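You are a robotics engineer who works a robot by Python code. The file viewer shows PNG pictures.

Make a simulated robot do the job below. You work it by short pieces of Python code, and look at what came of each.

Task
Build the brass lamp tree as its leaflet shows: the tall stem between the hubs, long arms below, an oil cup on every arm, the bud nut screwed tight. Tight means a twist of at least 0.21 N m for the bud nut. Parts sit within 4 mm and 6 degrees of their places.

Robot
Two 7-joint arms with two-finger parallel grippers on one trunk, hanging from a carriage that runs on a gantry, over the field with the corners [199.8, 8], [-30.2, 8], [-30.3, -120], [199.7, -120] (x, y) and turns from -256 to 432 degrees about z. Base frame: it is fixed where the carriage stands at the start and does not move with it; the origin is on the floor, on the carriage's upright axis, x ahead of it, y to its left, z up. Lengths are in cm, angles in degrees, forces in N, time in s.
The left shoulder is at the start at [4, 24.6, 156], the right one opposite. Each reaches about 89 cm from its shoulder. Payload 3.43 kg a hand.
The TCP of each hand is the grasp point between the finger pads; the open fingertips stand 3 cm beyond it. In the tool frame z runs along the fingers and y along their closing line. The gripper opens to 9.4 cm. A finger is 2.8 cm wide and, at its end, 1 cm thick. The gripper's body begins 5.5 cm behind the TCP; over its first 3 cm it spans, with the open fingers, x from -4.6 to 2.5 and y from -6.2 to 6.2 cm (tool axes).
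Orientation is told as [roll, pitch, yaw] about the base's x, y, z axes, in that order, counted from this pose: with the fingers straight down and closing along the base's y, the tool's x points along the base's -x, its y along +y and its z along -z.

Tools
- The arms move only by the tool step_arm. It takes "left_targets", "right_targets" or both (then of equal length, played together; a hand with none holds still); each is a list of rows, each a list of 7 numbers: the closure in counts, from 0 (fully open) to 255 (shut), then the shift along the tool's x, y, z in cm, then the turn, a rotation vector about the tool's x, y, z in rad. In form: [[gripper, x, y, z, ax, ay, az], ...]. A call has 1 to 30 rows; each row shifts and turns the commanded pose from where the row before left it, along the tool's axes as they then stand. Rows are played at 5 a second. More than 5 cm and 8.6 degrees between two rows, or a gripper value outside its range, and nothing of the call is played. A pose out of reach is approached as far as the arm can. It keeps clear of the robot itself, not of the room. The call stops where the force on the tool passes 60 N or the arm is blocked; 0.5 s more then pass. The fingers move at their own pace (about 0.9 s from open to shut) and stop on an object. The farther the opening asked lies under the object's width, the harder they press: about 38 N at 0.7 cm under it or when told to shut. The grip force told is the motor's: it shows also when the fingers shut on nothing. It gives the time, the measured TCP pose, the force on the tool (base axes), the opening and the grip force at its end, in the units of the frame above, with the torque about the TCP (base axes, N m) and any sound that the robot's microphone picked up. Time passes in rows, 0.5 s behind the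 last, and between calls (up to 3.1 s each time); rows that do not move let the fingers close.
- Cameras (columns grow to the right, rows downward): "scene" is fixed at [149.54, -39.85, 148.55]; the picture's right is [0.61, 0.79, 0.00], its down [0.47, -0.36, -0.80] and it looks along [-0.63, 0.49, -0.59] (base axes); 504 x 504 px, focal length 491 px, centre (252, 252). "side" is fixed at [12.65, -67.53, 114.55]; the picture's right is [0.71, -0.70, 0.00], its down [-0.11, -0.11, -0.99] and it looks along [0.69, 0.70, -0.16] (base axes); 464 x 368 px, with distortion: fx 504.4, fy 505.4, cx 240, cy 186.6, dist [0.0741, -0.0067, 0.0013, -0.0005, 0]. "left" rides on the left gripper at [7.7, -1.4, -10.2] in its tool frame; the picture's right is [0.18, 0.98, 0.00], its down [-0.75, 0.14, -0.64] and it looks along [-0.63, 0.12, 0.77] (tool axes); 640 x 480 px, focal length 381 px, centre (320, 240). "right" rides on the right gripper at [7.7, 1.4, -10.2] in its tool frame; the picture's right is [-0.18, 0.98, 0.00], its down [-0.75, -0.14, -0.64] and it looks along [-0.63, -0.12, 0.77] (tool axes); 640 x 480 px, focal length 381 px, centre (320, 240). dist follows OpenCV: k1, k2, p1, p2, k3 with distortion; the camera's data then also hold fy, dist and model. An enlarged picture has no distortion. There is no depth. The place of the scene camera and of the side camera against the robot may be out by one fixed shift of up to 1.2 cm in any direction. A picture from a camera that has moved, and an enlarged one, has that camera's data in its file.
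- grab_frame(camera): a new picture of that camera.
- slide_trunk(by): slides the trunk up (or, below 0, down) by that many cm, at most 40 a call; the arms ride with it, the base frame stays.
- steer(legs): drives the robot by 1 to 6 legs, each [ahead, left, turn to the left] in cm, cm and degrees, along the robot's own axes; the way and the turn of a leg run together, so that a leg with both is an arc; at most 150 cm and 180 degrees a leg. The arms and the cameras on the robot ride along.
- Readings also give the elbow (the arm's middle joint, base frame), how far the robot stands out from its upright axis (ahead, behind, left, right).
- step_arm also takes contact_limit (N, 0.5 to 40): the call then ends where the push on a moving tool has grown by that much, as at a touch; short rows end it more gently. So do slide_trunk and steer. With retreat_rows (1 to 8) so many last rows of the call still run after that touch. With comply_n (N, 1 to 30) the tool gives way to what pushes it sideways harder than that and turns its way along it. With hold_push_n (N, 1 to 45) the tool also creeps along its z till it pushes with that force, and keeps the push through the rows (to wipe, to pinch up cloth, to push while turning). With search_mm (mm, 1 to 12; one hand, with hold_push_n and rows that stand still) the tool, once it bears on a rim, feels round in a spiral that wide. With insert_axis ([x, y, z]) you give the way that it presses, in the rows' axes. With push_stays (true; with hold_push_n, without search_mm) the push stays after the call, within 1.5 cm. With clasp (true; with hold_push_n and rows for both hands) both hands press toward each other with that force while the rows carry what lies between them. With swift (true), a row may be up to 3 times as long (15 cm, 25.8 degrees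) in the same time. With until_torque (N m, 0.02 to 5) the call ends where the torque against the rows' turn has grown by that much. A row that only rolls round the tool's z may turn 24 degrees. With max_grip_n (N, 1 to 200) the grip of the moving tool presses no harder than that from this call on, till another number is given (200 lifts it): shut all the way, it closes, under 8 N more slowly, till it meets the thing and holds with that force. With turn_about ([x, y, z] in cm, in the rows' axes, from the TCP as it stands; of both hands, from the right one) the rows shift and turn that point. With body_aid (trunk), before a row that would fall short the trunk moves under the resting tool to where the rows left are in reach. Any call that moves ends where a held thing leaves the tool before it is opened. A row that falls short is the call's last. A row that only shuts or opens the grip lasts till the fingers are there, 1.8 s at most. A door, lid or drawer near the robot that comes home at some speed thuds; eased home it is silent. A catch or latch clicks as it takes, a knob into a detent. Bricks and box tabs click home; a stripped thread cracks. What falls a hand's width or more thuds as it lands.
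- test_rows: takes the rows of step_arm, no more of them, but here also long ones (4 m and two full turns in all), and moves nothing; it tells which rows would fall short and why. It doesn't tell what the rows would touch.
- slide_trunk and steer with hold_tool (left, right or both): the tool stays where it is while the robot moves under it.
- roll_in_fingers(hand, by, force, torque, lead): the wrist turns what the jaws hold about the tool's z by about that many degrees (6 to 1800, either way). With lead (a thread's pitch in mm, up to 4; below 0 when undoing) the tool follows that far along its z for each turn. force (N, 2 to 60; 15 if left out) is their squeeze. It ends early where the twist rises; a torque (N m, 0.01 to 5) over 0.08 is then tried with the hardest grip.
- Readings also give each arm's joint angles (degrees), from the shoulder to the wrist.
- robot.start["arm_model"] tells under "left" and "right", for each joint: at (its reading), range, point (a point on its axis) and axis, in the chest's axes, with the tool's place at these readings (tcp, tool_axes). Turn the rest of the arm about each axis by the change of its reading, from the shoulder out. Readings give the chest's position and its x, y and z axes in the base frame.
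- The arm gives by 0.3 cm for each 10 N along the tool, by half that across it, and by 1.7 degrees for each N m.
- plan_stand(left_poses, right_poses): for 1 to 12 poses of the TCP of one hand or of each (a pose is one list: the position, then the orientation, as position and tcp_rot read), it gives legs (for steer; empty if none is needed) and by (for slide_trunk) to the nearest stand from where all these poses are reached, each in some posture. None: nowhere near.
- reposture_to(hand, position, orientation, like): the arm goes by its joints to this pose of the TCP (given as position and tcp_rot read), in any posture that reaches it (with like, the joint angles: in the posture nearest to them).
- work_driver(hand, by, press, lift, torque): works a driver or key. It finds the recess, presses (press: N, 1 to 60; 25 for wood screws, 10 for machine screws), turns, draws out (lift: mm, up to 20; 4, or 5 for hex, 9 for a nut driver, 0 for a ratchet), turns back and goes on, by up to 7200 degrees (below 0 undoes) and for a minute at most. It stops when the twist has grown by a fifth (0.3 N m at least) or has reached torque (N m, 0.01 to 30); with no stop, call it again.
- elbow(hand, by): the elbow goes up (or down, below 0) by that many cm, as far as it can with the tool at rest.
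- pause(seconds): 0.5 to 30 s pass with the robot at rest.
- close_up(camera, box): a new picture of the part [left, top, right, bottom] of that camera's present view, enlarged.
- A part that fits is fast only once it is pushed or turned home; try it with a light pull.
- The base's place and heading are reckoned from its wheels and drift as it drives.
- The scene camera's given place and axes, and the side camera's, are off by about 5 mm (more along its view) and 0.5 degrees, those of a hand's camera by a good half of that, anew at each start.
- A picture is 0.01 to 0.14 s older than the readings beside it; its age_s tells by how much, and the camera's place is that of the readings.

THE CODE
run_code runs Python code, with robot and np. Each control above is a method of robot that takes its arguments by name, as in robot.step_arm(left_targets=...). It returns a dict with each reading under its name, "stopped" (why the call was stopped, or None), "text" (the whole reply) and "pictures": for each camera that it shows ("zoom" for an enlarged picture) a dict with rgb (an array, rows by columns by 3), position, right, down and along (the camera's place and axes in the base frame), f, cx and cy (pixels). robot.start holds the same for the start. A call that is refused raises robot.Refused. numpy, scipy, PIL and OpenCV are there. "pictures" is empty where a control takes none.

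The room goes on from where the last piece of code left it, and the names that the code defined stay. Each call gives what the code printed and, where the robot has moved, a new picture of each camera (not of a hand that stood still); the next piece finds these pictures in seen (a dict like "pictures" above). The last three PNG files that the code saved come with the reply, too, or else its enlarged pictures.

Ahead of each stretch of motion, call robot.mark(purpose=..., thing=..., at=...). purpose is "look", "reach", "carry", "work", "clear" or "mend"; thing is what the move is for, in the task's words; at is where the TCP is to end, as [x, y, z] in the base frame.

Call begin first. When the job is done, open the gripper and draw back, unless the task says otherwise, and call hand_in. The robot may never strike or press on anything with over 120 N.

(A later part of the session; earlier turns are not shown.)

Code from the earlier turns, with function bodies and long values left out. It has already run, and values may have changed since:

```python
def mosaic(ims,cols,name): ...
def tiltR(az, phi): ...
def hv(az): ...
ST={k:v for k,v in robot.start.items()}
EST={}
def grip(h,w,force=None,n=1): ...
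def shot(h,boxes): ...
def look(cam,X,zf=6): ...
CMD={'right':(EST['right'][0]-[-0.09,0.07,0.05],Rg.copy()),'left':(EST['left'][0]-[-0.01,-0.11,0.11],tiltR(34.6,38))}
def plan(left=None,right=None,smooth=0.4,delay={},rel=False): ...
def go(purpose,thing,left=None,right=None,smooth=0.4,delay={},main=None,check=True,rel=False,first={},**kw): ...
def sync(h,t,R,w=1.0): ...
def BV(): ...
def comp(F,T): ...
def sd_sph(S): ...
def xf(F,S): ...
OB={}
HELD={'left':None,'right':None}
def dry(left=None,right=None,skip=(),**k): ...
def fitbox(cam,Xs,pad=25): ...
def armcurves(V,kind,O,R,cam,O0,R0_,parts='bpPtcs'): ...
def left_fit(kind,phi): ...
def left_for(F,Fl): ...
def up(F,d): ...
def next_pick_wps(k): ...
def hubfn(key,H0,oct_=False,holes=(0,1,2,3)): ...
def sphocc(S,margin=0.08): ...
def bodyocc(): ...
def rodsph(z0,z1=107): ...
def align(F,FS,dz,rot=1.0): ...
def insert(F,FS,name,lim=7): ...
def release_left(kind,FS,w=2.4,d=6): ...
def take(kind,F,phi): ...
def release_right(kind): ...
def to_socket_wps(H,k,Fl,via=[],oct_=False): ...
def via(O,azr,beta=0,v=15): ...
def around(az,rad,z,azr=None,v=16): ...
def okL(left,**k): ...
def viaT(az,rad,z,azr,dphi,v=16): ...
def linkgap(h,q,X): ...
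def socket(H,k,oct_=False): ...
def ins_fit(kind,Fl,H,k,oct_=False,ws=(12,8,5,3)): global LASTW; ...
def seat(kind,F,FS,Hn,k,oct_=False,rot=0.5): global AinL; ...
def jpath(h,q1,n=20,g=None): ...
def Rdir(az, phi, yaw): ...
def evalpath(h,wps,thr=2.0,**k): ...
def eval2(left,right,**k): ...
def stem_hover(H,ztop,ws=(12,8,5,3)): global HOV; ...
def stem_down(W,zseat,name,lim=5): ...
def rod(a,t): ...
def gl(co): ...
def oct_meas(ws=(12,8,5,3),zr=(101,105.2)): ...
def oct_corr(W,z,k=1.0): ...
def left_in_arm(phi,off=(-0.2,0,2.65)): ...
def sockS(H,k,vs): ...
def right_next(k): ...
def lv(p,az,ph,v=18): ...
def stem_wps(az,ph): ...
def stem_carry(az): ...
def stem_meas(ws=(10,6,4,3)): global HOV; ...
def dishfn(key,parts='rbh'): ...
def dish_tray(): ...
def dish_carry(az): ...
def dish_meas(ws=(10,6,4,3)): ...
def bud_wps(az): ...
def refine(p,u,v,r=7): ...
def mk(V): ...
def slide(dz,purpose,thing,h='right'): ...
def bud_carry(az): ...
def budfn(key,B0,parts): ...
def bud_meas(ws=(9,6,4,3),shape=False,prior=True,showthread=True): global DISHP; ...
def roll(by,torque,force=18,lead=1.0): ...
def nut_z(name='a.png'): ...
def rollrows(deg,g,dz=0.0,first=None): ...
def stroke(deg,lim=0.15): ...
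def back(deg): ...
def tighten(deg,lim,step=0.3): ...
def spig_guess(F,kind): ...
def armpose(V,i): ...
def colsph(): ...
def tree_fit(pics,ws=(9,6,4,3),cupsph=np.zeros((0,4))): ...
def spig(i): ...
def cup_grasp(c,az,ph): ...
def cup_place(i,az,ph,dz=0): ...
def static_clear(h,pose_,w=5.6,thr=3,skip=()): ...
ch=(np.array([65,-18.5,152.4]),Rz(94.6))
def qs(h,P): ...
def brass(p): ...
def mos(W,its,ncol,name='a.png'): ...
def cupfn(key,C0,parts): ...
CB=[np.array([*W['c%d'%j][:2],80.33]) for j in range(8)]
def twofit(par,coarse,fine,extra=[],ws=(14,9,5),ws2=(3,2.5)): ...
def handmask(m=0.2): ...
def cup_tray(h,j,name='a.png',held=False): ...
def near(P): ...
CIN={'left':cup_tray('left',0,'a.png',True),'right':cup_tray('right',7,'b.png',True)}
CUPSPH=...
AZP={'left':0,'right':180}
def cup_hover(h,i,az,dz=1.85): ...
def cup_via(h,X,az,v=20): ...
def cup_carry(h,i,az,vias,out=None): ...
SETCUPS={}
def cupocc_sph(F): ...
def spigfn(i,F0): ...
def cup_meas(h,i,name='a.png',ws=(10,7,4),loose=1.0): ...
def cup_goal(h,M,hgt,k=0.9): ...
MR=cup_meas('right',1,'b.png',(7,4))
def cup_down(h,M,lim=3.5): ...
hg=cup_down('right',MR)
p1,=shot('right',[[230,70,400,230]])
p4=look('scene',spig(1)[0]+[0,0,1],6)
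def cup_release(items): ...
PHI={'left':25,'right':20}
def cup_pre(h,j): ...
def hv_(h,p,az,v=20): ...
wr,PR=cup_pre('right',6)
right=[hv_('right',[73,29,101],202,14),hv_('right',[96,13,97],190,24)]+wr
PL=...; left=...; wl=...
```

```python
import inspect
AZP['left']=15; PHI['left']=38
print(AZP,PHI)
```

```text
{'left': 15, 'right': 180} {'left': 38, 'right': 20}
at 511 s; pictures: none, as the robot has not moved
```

```python
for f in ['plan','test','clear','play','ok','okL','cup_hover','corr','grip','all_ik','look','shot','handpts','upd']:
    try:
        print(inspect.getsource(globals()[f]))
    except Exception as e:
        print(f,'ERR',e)
print(list(OB.keys()))
print(ST)
from PIL import Image
a=robot.grab_frame(camera='scene')['pictures']['scene']['rgb'];b=robot.grab_frame(camera='side')['pictures']['side']['rgb']
Image.fromarray(a).resize((1008,1008)).save('s1.png');Image.fromarray(b).resize((928,736)).save('s2.png')
```

```text
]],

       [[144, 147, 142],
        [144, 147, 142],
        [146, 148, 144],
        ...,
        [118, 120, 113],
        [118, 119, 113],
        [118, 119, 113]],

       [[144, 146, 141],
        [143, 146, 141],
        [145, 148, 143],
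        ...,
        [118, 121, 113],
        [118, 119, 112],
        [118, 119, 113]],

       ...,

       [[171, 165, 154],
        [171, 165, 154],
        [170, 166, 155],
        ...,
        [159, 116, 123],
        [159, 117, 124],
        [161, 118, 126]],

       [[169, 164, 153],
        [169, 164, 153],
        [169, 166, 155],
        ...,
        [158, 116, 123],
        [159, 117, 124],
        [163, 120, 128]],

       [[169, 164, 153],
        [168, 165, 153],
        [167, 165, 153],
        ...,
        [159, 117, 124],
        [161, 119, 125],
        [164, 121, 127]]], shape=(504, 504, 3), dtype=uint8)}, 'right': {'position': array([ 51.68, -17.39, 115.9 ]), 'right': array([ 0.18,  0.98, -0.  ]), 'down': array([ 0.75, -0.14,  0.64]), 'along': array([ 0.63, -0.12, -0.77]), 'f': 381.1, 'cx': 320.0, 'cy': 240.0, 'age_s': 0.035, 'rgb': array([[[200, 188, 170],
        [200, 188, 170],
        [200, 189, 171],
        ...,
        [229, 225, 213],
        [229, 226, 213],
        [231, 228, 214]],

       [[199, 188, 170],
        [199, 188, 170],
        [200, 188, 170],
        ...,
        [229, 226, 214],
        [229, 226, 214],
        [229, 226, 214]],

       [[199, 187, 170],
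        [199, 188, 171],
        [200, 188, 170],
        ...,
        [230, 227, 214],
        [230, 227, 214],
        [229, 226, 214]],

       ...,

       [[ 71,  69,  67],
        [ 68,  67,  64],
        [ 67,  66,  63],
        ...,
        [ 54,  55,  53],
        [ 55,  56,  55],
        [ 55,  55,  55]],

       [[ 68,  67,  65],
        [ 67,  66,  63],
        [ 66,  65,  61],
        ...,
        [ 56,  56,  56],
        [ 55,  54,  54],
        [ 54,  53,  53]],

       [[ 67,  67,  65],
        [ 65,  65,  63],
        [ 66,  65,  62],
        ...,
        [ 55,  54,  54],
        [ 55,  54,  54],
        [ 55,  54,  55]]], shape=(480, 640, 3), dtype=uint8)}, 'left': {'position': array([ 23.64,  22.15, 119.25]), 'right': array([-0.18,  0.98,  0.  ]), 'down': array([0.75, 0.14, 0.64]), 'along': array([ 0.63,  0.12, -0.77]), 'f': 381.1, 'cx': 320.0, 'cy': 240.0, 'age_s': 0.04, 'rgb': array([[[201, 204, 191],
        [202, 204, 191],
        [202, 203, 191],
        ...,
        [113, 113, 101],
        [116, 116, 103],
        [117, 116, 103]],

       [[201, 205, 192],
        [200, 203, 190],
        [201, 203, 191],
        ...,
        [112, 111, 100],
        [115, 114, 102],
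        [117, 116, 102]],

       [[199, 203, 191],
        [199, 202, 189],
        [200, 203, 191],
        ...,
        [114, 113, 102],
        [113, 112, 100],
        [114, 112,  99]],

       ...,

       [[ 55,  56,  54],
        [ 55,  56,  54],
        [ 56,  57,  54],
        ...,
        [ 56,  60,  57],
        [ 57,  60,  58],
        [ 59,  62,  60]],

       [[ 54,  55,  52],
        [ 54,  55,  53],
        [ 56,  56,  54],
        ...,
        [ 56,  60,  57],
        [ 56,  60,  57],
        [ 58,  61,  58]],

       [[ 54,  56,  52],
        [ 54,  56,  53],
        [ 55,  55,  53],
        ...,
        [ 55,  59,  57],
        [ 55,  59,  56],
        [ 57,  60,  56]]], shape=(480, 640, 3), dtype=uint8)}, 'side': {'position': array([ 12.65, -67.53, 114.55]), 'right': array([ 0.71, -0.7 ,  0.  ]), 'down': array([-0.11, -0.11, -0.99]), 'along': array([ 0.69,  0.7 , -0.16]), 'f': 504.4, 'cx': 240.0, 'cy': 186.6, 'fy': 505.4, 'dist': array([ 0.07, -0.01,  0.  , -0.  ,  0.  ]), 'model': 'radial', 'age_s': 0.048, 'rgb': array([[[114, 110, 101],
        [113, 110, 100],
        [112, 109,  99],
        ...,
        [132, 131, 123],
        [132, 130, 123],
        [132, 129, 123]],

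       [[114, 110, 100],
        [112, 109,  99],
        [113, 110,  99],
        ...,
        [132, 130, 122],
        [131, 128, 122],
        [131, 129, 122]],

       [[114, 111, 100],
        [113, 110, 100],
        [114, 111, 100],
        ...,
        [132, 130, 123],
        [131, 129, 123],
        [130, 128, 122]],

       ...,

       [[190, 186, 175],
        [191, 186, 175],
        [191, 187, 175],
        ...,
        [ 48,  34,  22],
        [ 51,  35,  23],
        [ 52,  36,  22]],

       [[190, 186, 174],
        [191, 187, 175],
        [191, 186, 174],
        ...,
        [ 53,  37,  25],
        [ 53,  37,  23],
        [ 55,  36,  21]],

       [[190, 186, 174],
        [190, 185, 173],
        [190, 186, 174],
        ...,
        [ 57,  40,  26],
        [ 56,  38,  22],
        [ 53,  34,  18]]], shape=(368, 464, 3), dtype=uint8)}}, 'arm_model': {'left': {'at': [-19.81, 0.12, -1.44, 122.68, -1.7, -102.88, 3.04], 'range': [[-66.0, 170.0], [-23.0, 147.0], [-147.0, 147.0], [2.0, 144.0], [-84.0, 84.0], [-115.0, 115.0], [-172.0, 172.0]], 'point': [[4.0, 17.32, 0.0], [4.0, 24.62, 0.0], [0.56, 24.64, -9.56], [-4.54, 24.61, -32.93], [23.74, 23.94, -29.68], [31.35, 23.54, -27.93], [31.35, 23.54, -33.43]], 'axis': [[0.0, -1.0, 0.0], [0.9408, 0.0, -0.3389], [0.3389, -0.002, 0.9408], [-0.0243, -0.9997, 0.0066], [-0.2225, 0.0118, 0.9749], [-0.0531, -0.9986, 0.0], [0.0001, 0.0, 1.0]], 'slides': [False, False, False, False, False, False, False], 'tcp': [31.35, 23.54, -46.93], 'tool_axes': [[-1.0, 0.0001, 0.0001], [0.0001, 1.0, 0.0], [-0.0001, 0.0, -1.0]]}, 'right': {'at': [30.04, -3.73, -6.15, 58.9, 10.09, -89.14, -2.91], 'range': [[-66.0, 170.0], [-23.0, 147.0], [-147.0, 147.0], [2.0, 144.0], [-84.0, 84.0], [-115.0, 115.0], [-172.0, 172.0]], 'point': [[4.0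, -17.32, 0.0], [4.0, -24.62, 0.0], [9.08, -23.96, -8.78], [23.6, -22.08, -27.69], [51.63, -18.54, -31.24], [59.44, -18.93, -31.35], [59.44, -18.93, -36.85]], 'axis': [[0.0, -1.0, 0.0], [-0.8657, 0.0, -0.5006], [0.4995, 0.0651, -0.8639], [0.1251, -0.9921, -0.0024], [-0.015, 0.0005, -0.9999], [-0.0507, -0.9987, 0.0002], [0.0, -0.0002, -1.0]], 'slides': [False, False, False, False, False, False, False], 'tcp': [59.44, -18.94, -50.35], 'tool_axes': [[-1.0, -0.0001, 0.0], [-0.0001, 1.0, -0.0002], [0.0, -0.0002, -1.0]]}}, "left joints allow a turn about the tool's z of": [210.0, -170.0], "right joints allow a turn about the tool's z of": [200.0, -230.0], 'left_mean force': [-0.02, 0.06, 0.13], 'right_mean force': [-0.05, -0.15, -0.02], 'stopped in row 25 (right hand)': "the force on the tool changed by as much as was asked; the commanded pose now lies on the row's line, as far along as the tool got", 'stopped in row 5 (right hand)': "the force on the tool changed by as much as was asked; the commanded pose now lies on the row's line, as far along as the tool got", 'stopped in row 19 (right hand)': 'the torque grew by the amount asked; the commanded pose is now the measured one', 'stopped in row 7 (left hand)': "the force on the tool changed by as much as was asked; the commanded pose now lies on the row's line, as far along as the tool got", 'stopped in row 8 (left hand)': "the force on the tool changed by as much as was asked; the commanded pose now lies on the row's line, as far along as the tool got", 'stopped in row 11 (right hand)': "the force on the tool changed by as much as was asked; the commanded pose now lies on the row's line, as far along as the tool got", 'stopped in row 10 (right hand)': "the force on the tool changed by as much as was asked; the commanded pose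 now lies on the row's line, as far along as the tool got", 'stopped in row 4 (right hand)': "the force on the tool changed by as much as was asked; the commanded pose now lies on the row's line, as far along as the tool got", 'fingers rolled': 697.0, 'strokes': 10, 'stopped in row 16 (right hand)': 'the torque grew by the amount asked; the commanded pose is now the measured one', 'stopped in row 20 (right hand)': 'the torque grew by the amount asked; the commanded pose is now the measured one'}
at 511 s; pictures: s1.png, s2.png
```

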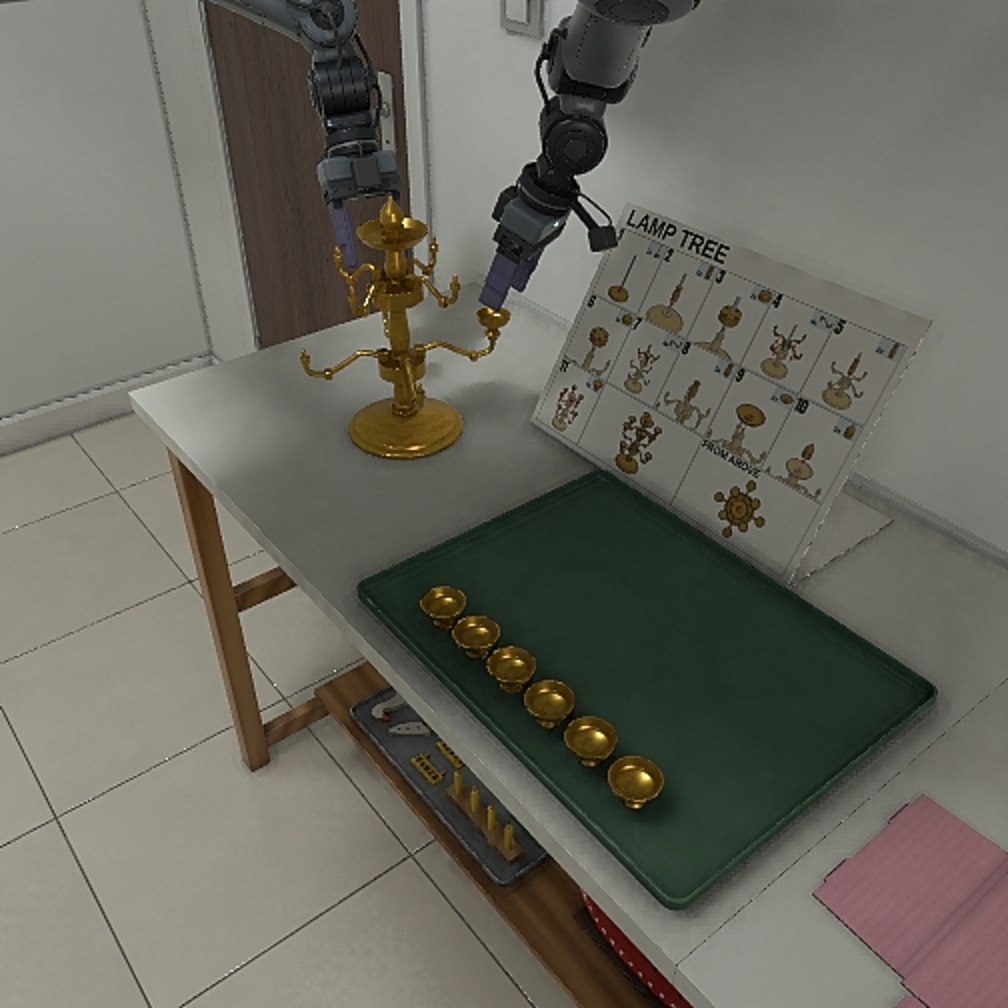

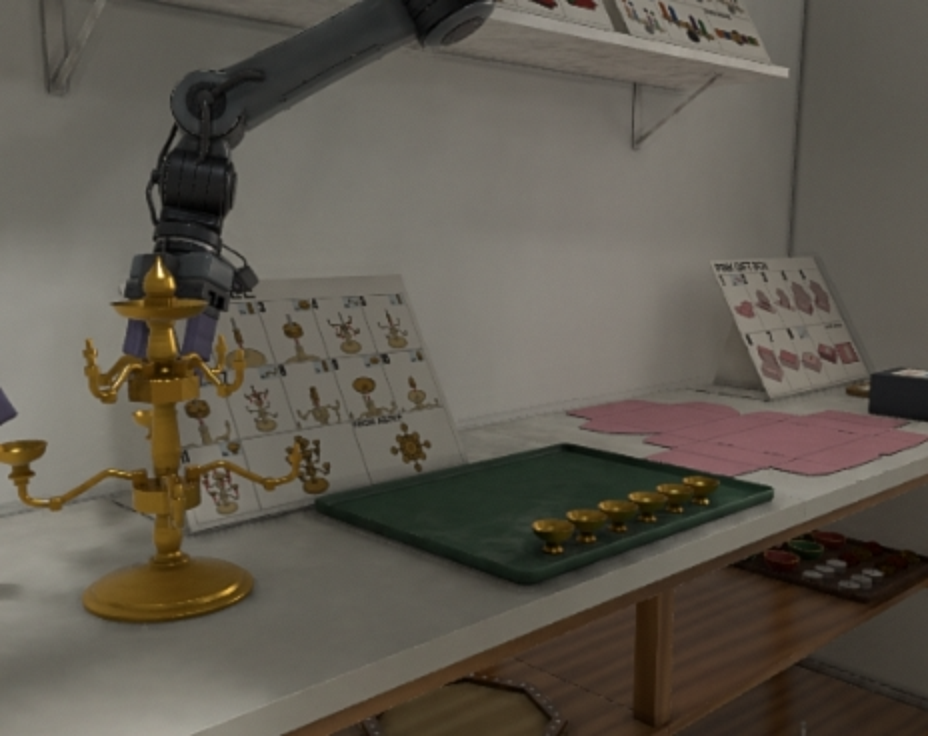

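```python
ch=(np.array(ST['chest position']),np.array(ST['chest axes']).T) if not 'ch' in globals() else ch
print(ch)
for az in (67,80,90,100,110,120):
    P=cup_place(3,az,20);print('L3',az,static_clear('right',P,5.7,skip=('arm3',)),qs('right',P))
for i,azs in ((0,(157,165,180)),(5,(112,120,130,140)),(6,(175,185,195,202)),(4,(175,185,195,202)),(7,(112,130,145))):
    for az in azs:
        P=cup_place(i,az,20);print(i,az,static_clear('right',P,5.7,skip=('arm%d'%i,)),qs('right',P)[1:2])
```

```text
(array([ 65. , -18.5, 152.4]), array([[-0.08, -1.  ,  0.  ],
       [ 1.  , -0.08,  0.  ],
       [ 0.  ,  0.  ,  1.  ]]))
L3 67 [] [[79, 39, -94, 84], [79, 39, -94, 84], [79, 39, -94, 84]]
L3 80 [] [[72, 80, -53, 3], [72, 80, -80, 27], [85, -2, -90, 106]]
L3 90 [] [[76, -78, -62, -170], [79, 68, -81, 32], [85, 38, -86, 63]]
L3 100 [] [[81, -69, -49, -170], [81, 70, -70, 8], [89, -19, -84, 104]]
L3 110 [] [[85, 60, -70, 7], [87, 52, -75, 21], [91, 14, -80, 64]]
L3 120 [(('body', 'arm7'), 2.9)] [[89, 54, -42, -45], [88, 55, -65, -7], [93, 20, -76, 44]]
0 157 [] [[106, -40, -46, 49]]
0 165 [] [[104, -50, -49, 33]]
0 180 [] [[99, -66, -55, 12]]
5 112 [(('fing', 'dishp'), 2.8)] [[90, 11, -88, 21]]
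5 120 [(('fing', 'dishp'), 2.4)] [[84, -61, -83, 75]]
5 130 [(('fing', 'dishp'), 1.8)] [[91, -3, -86, 6]]
5 140 [(('fing', 'dishp'), 1.3), (('body', 'budp'), 2.7)] [[80, -77, -62, 83]]
6 175 [(('fing', 'dishp'), 1.4), (('body', 'budp'), 2.9)] [[92, 53, -90, -81]]
6 185 [(('fing', 'dishp'), 2.0)] [[84, -82, -47, 62]]
6 195 [(('fing', 'dishp'), 2.5)] [[81, -82, -41, 54]]
6 202 [(('fing', 'dishp'), 2.9)] [[80, -78, -30, 51]]
4 175 [(('fing', 'dishp'), 1.8)] [[100, -82, -40, 53]]
4 185 [(('fing', 'dishp'), 2.3)] [[98, -79, -32, 46]]
4 195 [(('fing', 'dishp'), 2.8)] [[97, -72, -21, 42]]
4 202 [] [[95, -72, -17, 36]]
7 112 [] [[118, -21, -89, 77]]
7 130 [(('fing', 'dishp'), 2.3)] [[116, -73, -81, 100]]
7 145 [(('fing', 'dishp'), 1.4)] [[116, -72, -74, 81]]
at 511 s; pictures: none, as the robot has not moved
```

```python
wr,PR=cup_pre('right',6)
right=[hv_('right',[73,29,101],202,14),hv_('right',[96,13,97],190,24)]+wr
left=[(np.array([39.5,22.5,104.5]),None,None,12),(np.array([30,17,108.]),tiltR(0,20),None,12)]
dry(left=left,right=right,smooth=0.6)
```

```text
24 rows: every row is in reach
clearances: [((2.25, 23), ('r', 'fing', 'cup6'))]
at 511 s; pictures: scene, side
```

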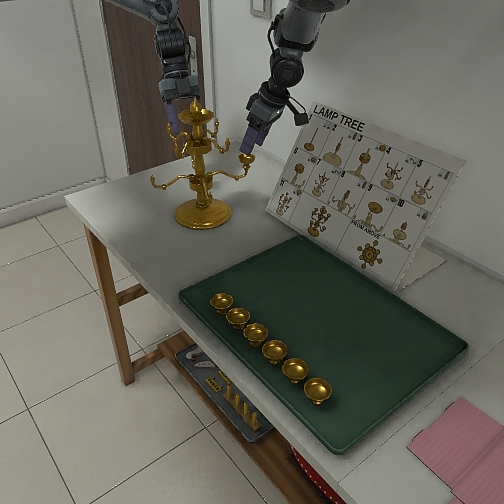

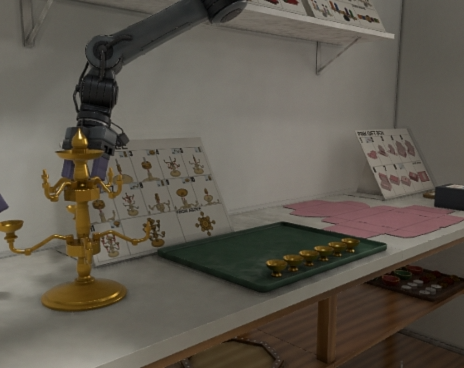

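```python
r=go('reach','oil cup',left=left,right=right,smooth=0.6)
cup_tray('right',6,'a.png')
```

```text
24 rows: every row is in reach
t 515.7 stopped: None chest [65.07, -18.39, 152.58]
left [30.02, 16.91, 108.02] [0.1, -19.7, -0.1] F [0.5, -0.5, 0.5] T [-0.03, -0.02, 0.01] w 5.72 0.1 q [48.4, 68.5, -73.9, 104.9, -62.0, -1.7, 24.7] el [8.92, -7.06, 143.27]
right [118.58, -0.65, 87.88] [0.0, -20.2, -179.8] F [-0.3, 0.1, 0.2] T [0.02, 0.0, 0.02] w 5.65 0.0 q [34.5, 73.5, -121.6, 72.6, 0.9, 23.5, 14.0] el [120.51, -4.57, 141.37]
  > left joints allow a turn about the tool's z of: [200.0, -150.0]
  > right joints allow a turn about the tool's z of: [170.0, -190.0]
 est-cmd left [-0.05 -0.13  0.03] [ 0.11  0.34 -0.03]
 est-cmd right [ 0.07  0.09 -0.22] [-0.    0.24  0.16]
edges n/rms px: [(64, 0.35)]
  R158 [-0.01 -0.05 -0.02  0.01 -0.1   0.  ] [0.02 0.02 0.02 0.08 0.08 0.1 ]
  c [116.76  -0.68  80.33  -0.     0.01] [0.02 0.02 0.01 0.03 0.03]
right rim centre in tool [-0.03  0.04  5.24] est-cmd [ 0.06  0.05 -0.24]
at 516 s; pictures: scene, right, left, side, a.png
```

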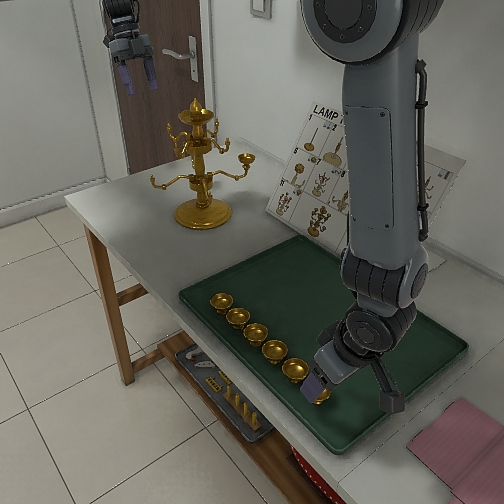

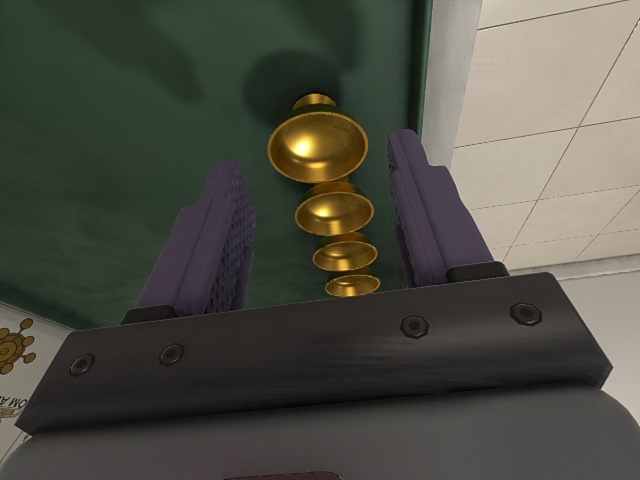

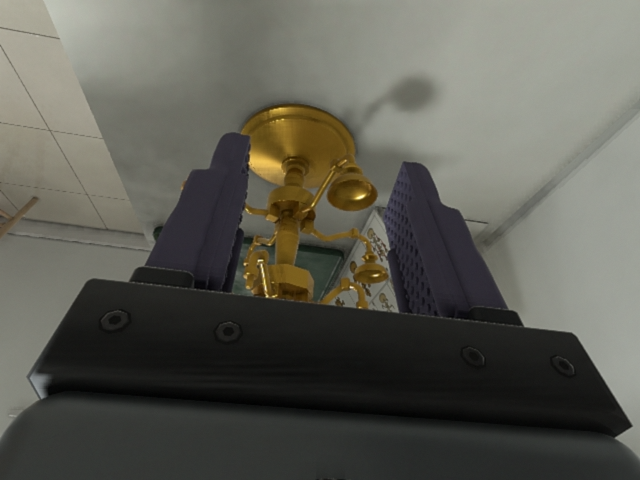

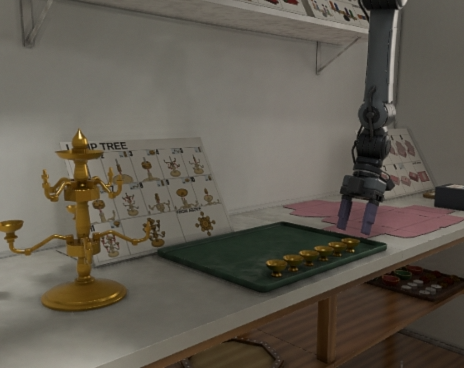

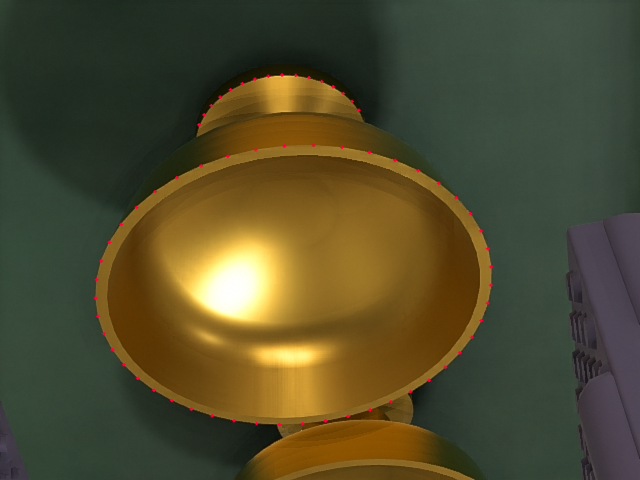

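```python
h='right'
def cup_take(j,P,name='a.png'):
    sync(h,EST[h][0],CMD[h][1],1.0)
    go('reach','oil cup',**{h:near(P)},rel=True)
    grip(h,None,13)
    CIN[h]=cup_tray(h,j,name,True)
    HELD[h]=xf(CIN[h],CUPSPH);OB.pop('cup%d'%j)
    print('axis in tool',CIN[h][1][:,2])
P6=cup_grasp(CB[6]+[0,-0.03,0],180,20)
cup_take(6,P6)
```

```text
6 rows: every row is in reach
t 517.1 stopped: None chest [65.08, -18.39, 152.58]
right [117.46, -0.81, 85.26] [0.1, -20.3, -180.0] F [-0.2, 0.2, 0.3] T [-0.01, 0.02, -0.04] w 5.65 0.1 q [30.5, 68.5, -120.3, 67.9, 3.6, 23.2, 16.4] el [119.01, -3.71, 138.77]
  > right joints allow a turn about the tool's z of: [170.0, -200.0]
 est-cmd right [-0.01 -0.08  0.13] [-0.05  0.43  0.21]
t 518.6 stopped: None chest [65.08, -18.39, 152.58]
right [117.42, -0.77, 85.26] [0.1, -20.1, -180.0] F [0.4, 0.1, -0.3] T [-0.01, 0.02, -0.02] w 4.29 10.8 q [30.5, 68.5, -120.2, 68.0, 3.5, 23.1, 16.4] el [119.01, -3.71, 138.77]
  > right joints allow a turn about the tool's z of: [170.0, -200.0]
 est-cmd right [-0.05 -0.04  0.12] [-0.06  0.32  0.2 ]
edges n/rms px: [(48, 0.23)]
  R160 [-0.02  0.02 -0.09 -0.01 -0.01 -0.  ] [0.06 0.06 0.02 0.1  0.1  0.1 ]
  c [116.79  -0.72  80.33   0.23   0.27] [0.06 0.06 0.01 0.16 0.13]
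right rim centre in tool [ 0.21 -0.    2.24] est-cmd [-0.06 -0.02  0.03]
axis in tool [-0.34  0.01 -0.94]
at 519 s; pictures: scene, right, side, a.png
```

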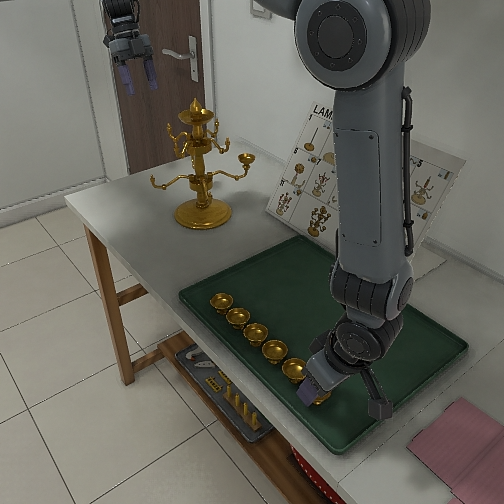

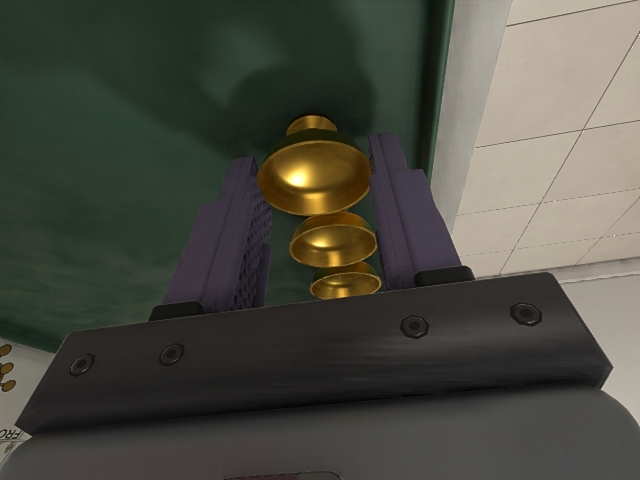

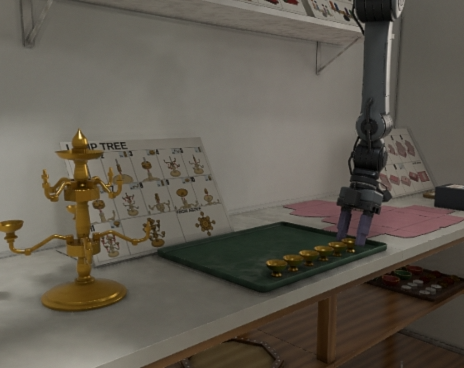

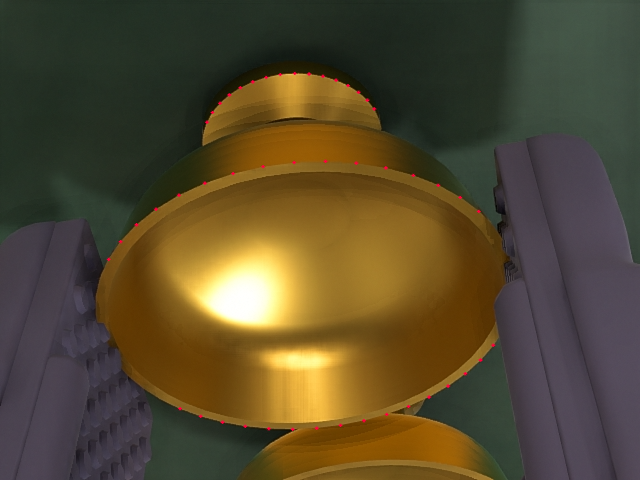

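```python
wps=cup_carry(h,0,165,[cup_via(h,[108,1.5,91],178,22),cup_via(h,[80,9.3,96.5],168,25)])
dry(right=wps,smooth=0.6,skip=('table',))
```

```text
21 rows: every row is in reach
clearances: [((0.93, 20), ('r', 'held', 'arm0')), ((0.94, 0), ('r', 'held', 'cup5')), ((2.05, 1), ('r', 'fing', 'cup5'))]
at 519 s; pictures: scene, side
```

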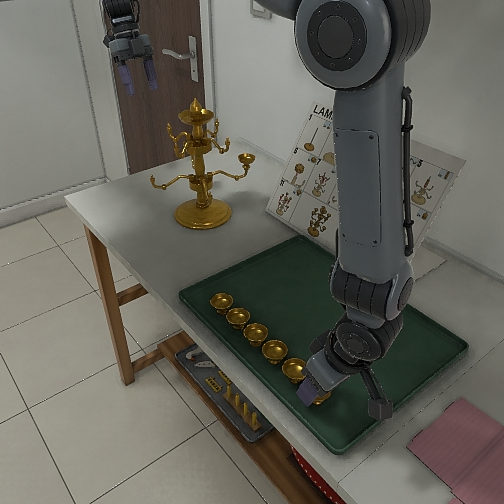

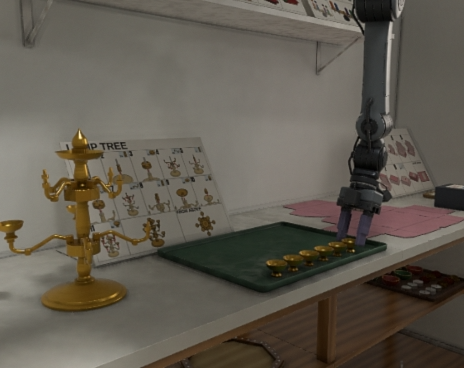

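```python
r=go('carry','oil cup',right=wps,smooth=0.6)
M=cup_meas(h,0,'a.png')
```

```text
21 rows: every row is in reach
t 523.1 stopped: None chest [65.08, -18.39, 152.54]
right [67.82, 12.19, 98.75] [0.4, -22.7, 165.3] F [0.7, 0.2, -0.5] T [-0.02, -0.01, 0.0] w 4.29 10.4 q [52.0, 37.2, -104.9, 109.4, -33.4, -34.8, 67.7] el [105.36, 11.36, 134.16]
  > right joints allow a turn about the tool's z of: [190.0, -260.0]
 est-cmd right [-0.11 -0.11  0.22] [0.21 0.21 0.37]
edges n/rms px: [(65, 0.83), (31, 0.85), (37, 0.62), (32, 0.69), (28, 0.73), (32, 0.67)]
  R161 [-0.04 -0.07 -0.02  0.03  0.12  0.  ] [0.02 0.01 0.01 0.09 0.09 0.1 ]
  c [67.1  12.32 94.02  0.7   2.5 ] [0.01 0.01 0.01 0.17 0.15]
  sp [ 0.01  0.01 -0.01] [0.01 0.01 0.01]
right foot: lateral [-0.16 -0.19  0.01] height over collar 2.07 tilt vs spigot [0.21 0.07] est-cmd [-0.15 -0.18  0.2 ]
at 523 s; pictures: scene, right, side, a.png
```

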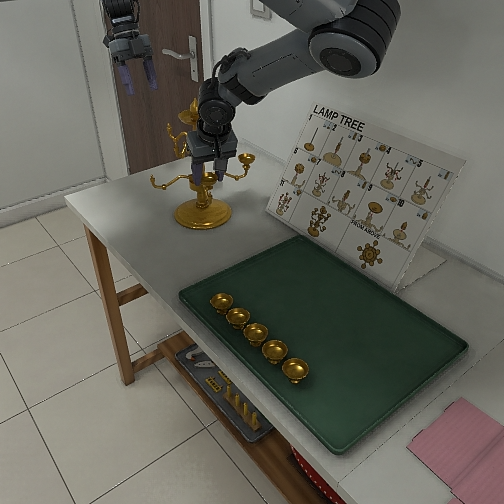

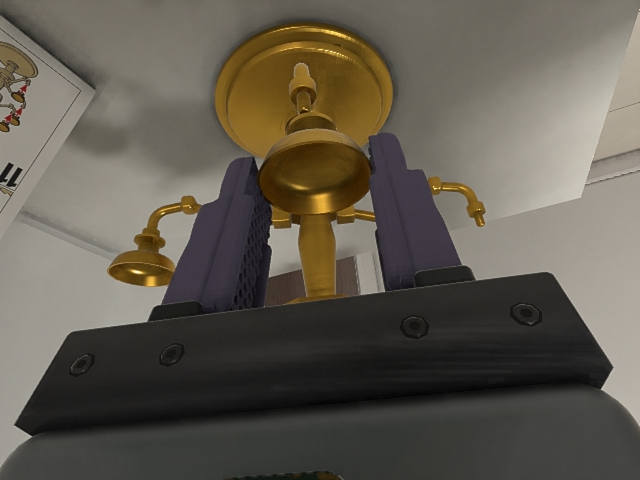

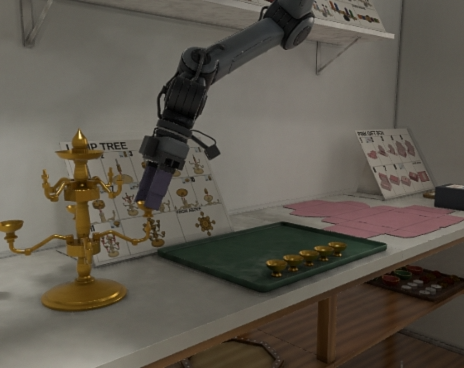

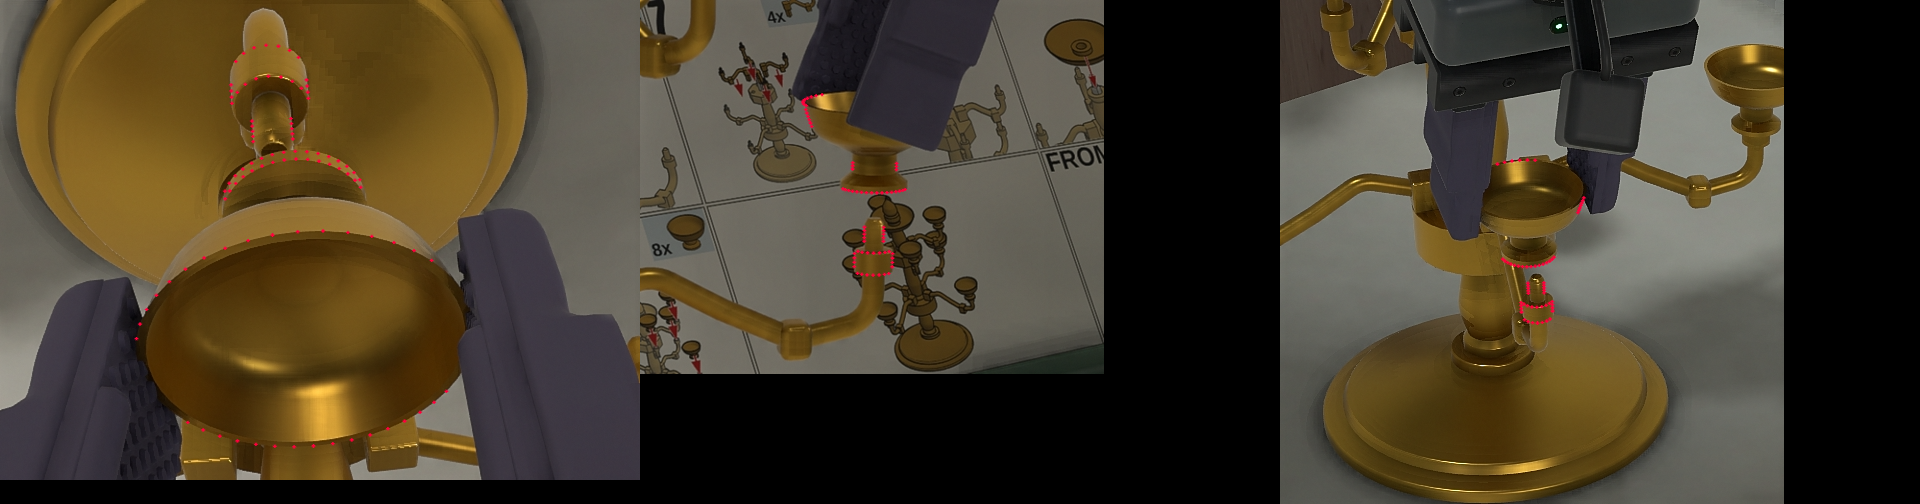

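```python
g=cup_goal(h,M,1.2); go('carry','oil cup',**{h:[(*g,None,2.0)]})
M=cup_meas(h,0,'a.png',(7,4))
```

```text
5 rows: every row is in reach
t 524.4 stopped: None chest [65.08, -18.39, 152.54]
right [67.98, 12.36, 98.01] [0.2, -22.6, 165.3] F [-0.3, -0.6, 0.3] T [-0.05, 0.01, -0.02] w 4.29 10.1 q [51.3, 37.0, -105.1, 107.9, -32.1, -34.2, 66.3] el [105.32, 10.99, 133.7]
  > right joints allow a turn about the tool's z of: [200.0, -260.0]
 est-cmd right [0.1  0.08 0.07] [0.31 0.17 0.34]
edges n/rms px: [(66, 0.9), (21, 1.17), (40, 0.73), (32, 0.74), (29, 0.59), (30, 0.67)]
  R162 [-0.06 -0.09 -0.1   0.01  0.08  0.  ] [0.02 0.01 0.01 0.09 0.09 0.1 ]
  c [67.25 12.48 93.11  0.69  2.36] [0.01 0.01 0.01 0.16 0.14]
  sp [ 0.03  0.02 -0.01] [0.01 0.01 0.01]
right foot: lateral [ 0.01 -0.04 -0.  ] height over collar 1.17 tilt vs spigot [ 0.21 -0.06] est-cmd [ 0.04 -0.02 -0.03]
at 524 s; pictures: scene, right, side, a.png
```

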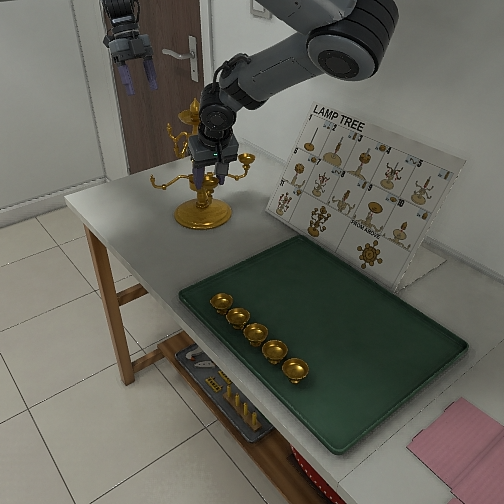

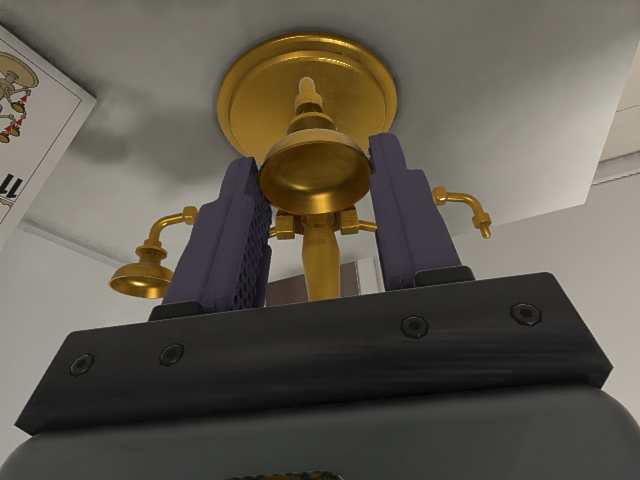

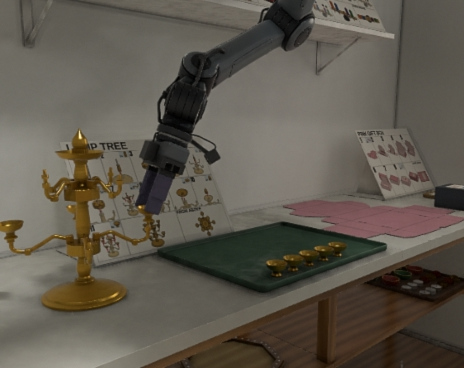

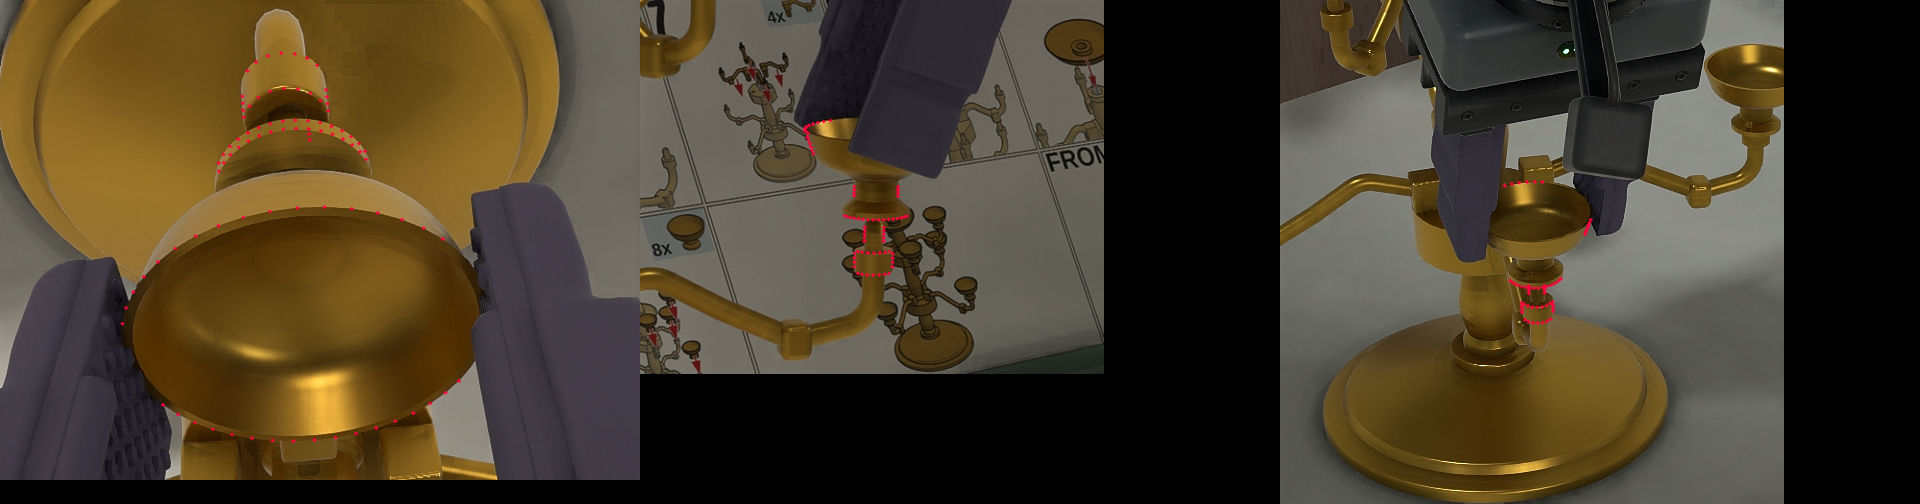

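```python
hg=cup_down(h,M)
def cupview(i,name='b.png'):
    s,_=spig(i);ims=[look(c,s+[0,0,1.2],6)['rgb'] for c in('side','scene')]
    H=max(a.shape[0] for a in ims);Image.fromarray(np.concatenate([np.pad(a,((0,H-a.shape[0]),(0,0),(0,0))) for a in ims],1)).save(name)
cupview(0)
```

```text
t 526.3 stopped: stopped in row 6 (right hand): the force on the tool changed by as much as was asked; the commanded pose now lies on the row's line, as far along as the tool got chest [65.08, -18.39, 152.54]
right [68.05, 12.31, 96.69] [0.1, -22.6, 165.3] F [0.4, -0.6, 0.5] T [-0.02, 0.01, 0.02] w 4.29 10.3 q [50.2, 36.3, -105.4, 105.6, -30.3, -33.5, 64.5] el [105.06, 10.88, 133.19]
  > right joints allow a turn about the tool's z of: [200.0, -260.0]
  > stopped in row 6 (right hand): the force on the tool changed by as much as was asked; the commanded pose now lies on the row's line, as far along as the tool got
 est-cmd right [ 0.1  -0.   -0.01] [0.34 0.11 0.32]
height now -0.09445467151919766
at 526 s; pictures: scene, right, side, b.png
```

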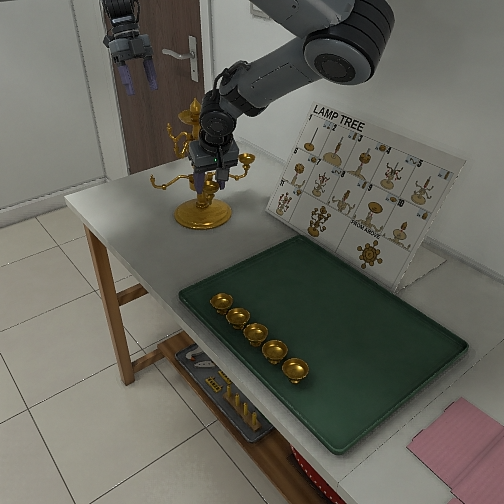

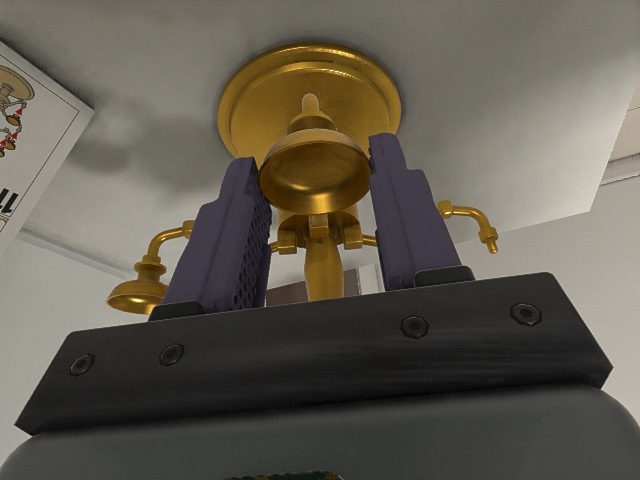

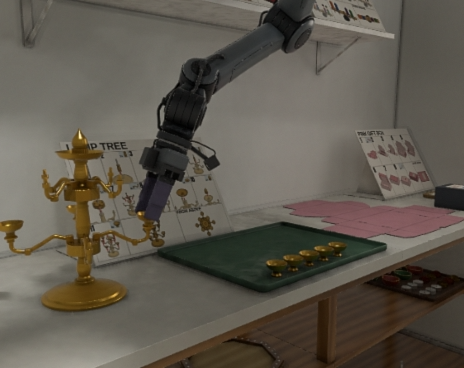

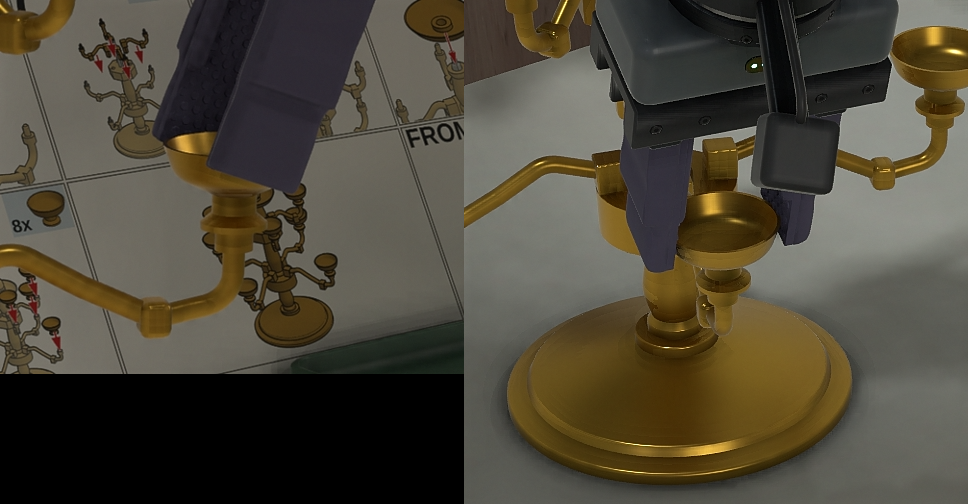

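```python
cup_release({h:0})
wr,PR=cup_pre(h,5)
right=[hv_(h,[77,10,101.5],168,16),hv_(h,[100,3,97],176,24)]+wr
dry(right=right,smooth=0.6)
cupview(0)
```

```text
6 rows: every row is in reach
t 528.4 stopped: None chest [65.08, -18.38, 152.54]
right [69.53, 12.19, 100.5] [0.1, -22.6, 165.3] F [0.5, 0.7, -0.4] T [-0.03, 0.03, 0.01] w 5.66 0.0 q [52.5, 40.9, -103.6, 113.1, -35.1, -34.7, 67.8] el [107.19, 10.32, 134.92]
  > right joints allow a turn about the tool's z of: [180.0, -260.0]
 est-cmd right [0.12 0.23 0.09] [0.39 0.14 0.29]
19 rows: every row is in reach
clearances: [((2.25, 18), ('r', 'fing', 'cup5'))]
at 528 s; pictures: scene, right, side, b.png
```

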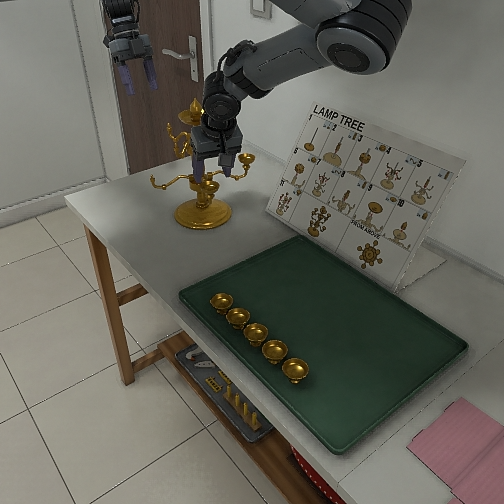

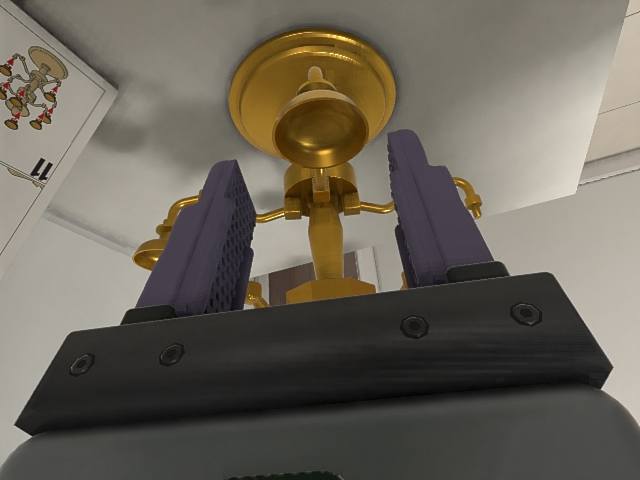

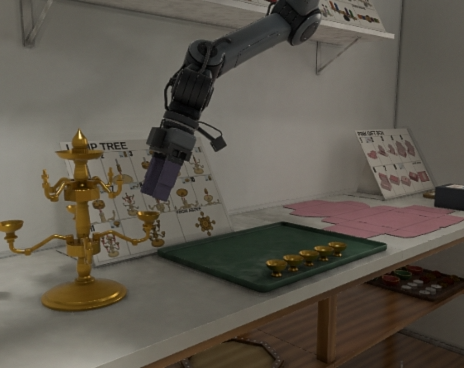

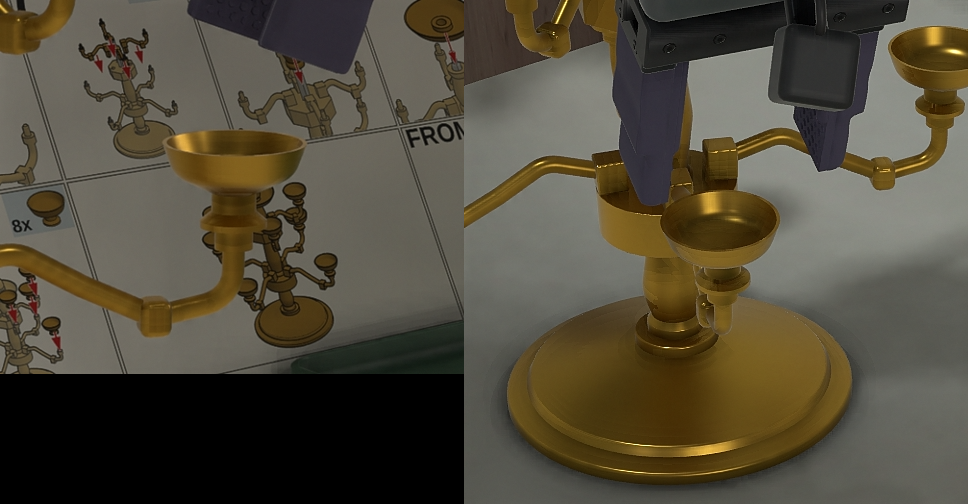

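```python
r=go('reach','oil cup',right=right,smooth=0.6)
cup_tray(h,5,'a.png')
```

```text
19 rows: every row is in reach
t 532.7 stopped: None chest [65.09, -18.39, 152.51]
right [113.14, -0.46, 87.87] [0.2, -20.1, 179.9] F [-0.1, -0.2, -0.4] T [0.04, -0.02, 0.01] w 5.66 0.0 q [36.3, 74.1, -120.6, 82.0, -2.0, 14.8, 13.7] el [120.4, -4.22, 142.0]
  > right joints allow a turn about the tool's z of: [160.0, -190.0]
 est-cmd right [ 0.08  0.23 -0.22] [-0.19  0.11 -0.02]
edges n/rms px: [(64, 0.42)]
  R165 [-0.06 -0.01  0.03  0.   -0.1   0.  ] [0.02 0.02 0.02 0.08 0.08 0.1 ]
  c [111.36  -0.66  80.33  -0.     0.01] [0.02 0.02 0.01 0.03 0.03]
right rim centre in tool [0.02 0.2  5.28] est-cmd [ 0.02  0.22 -0.19]
at 533 s; pictures: scene, right, side, a.png
```

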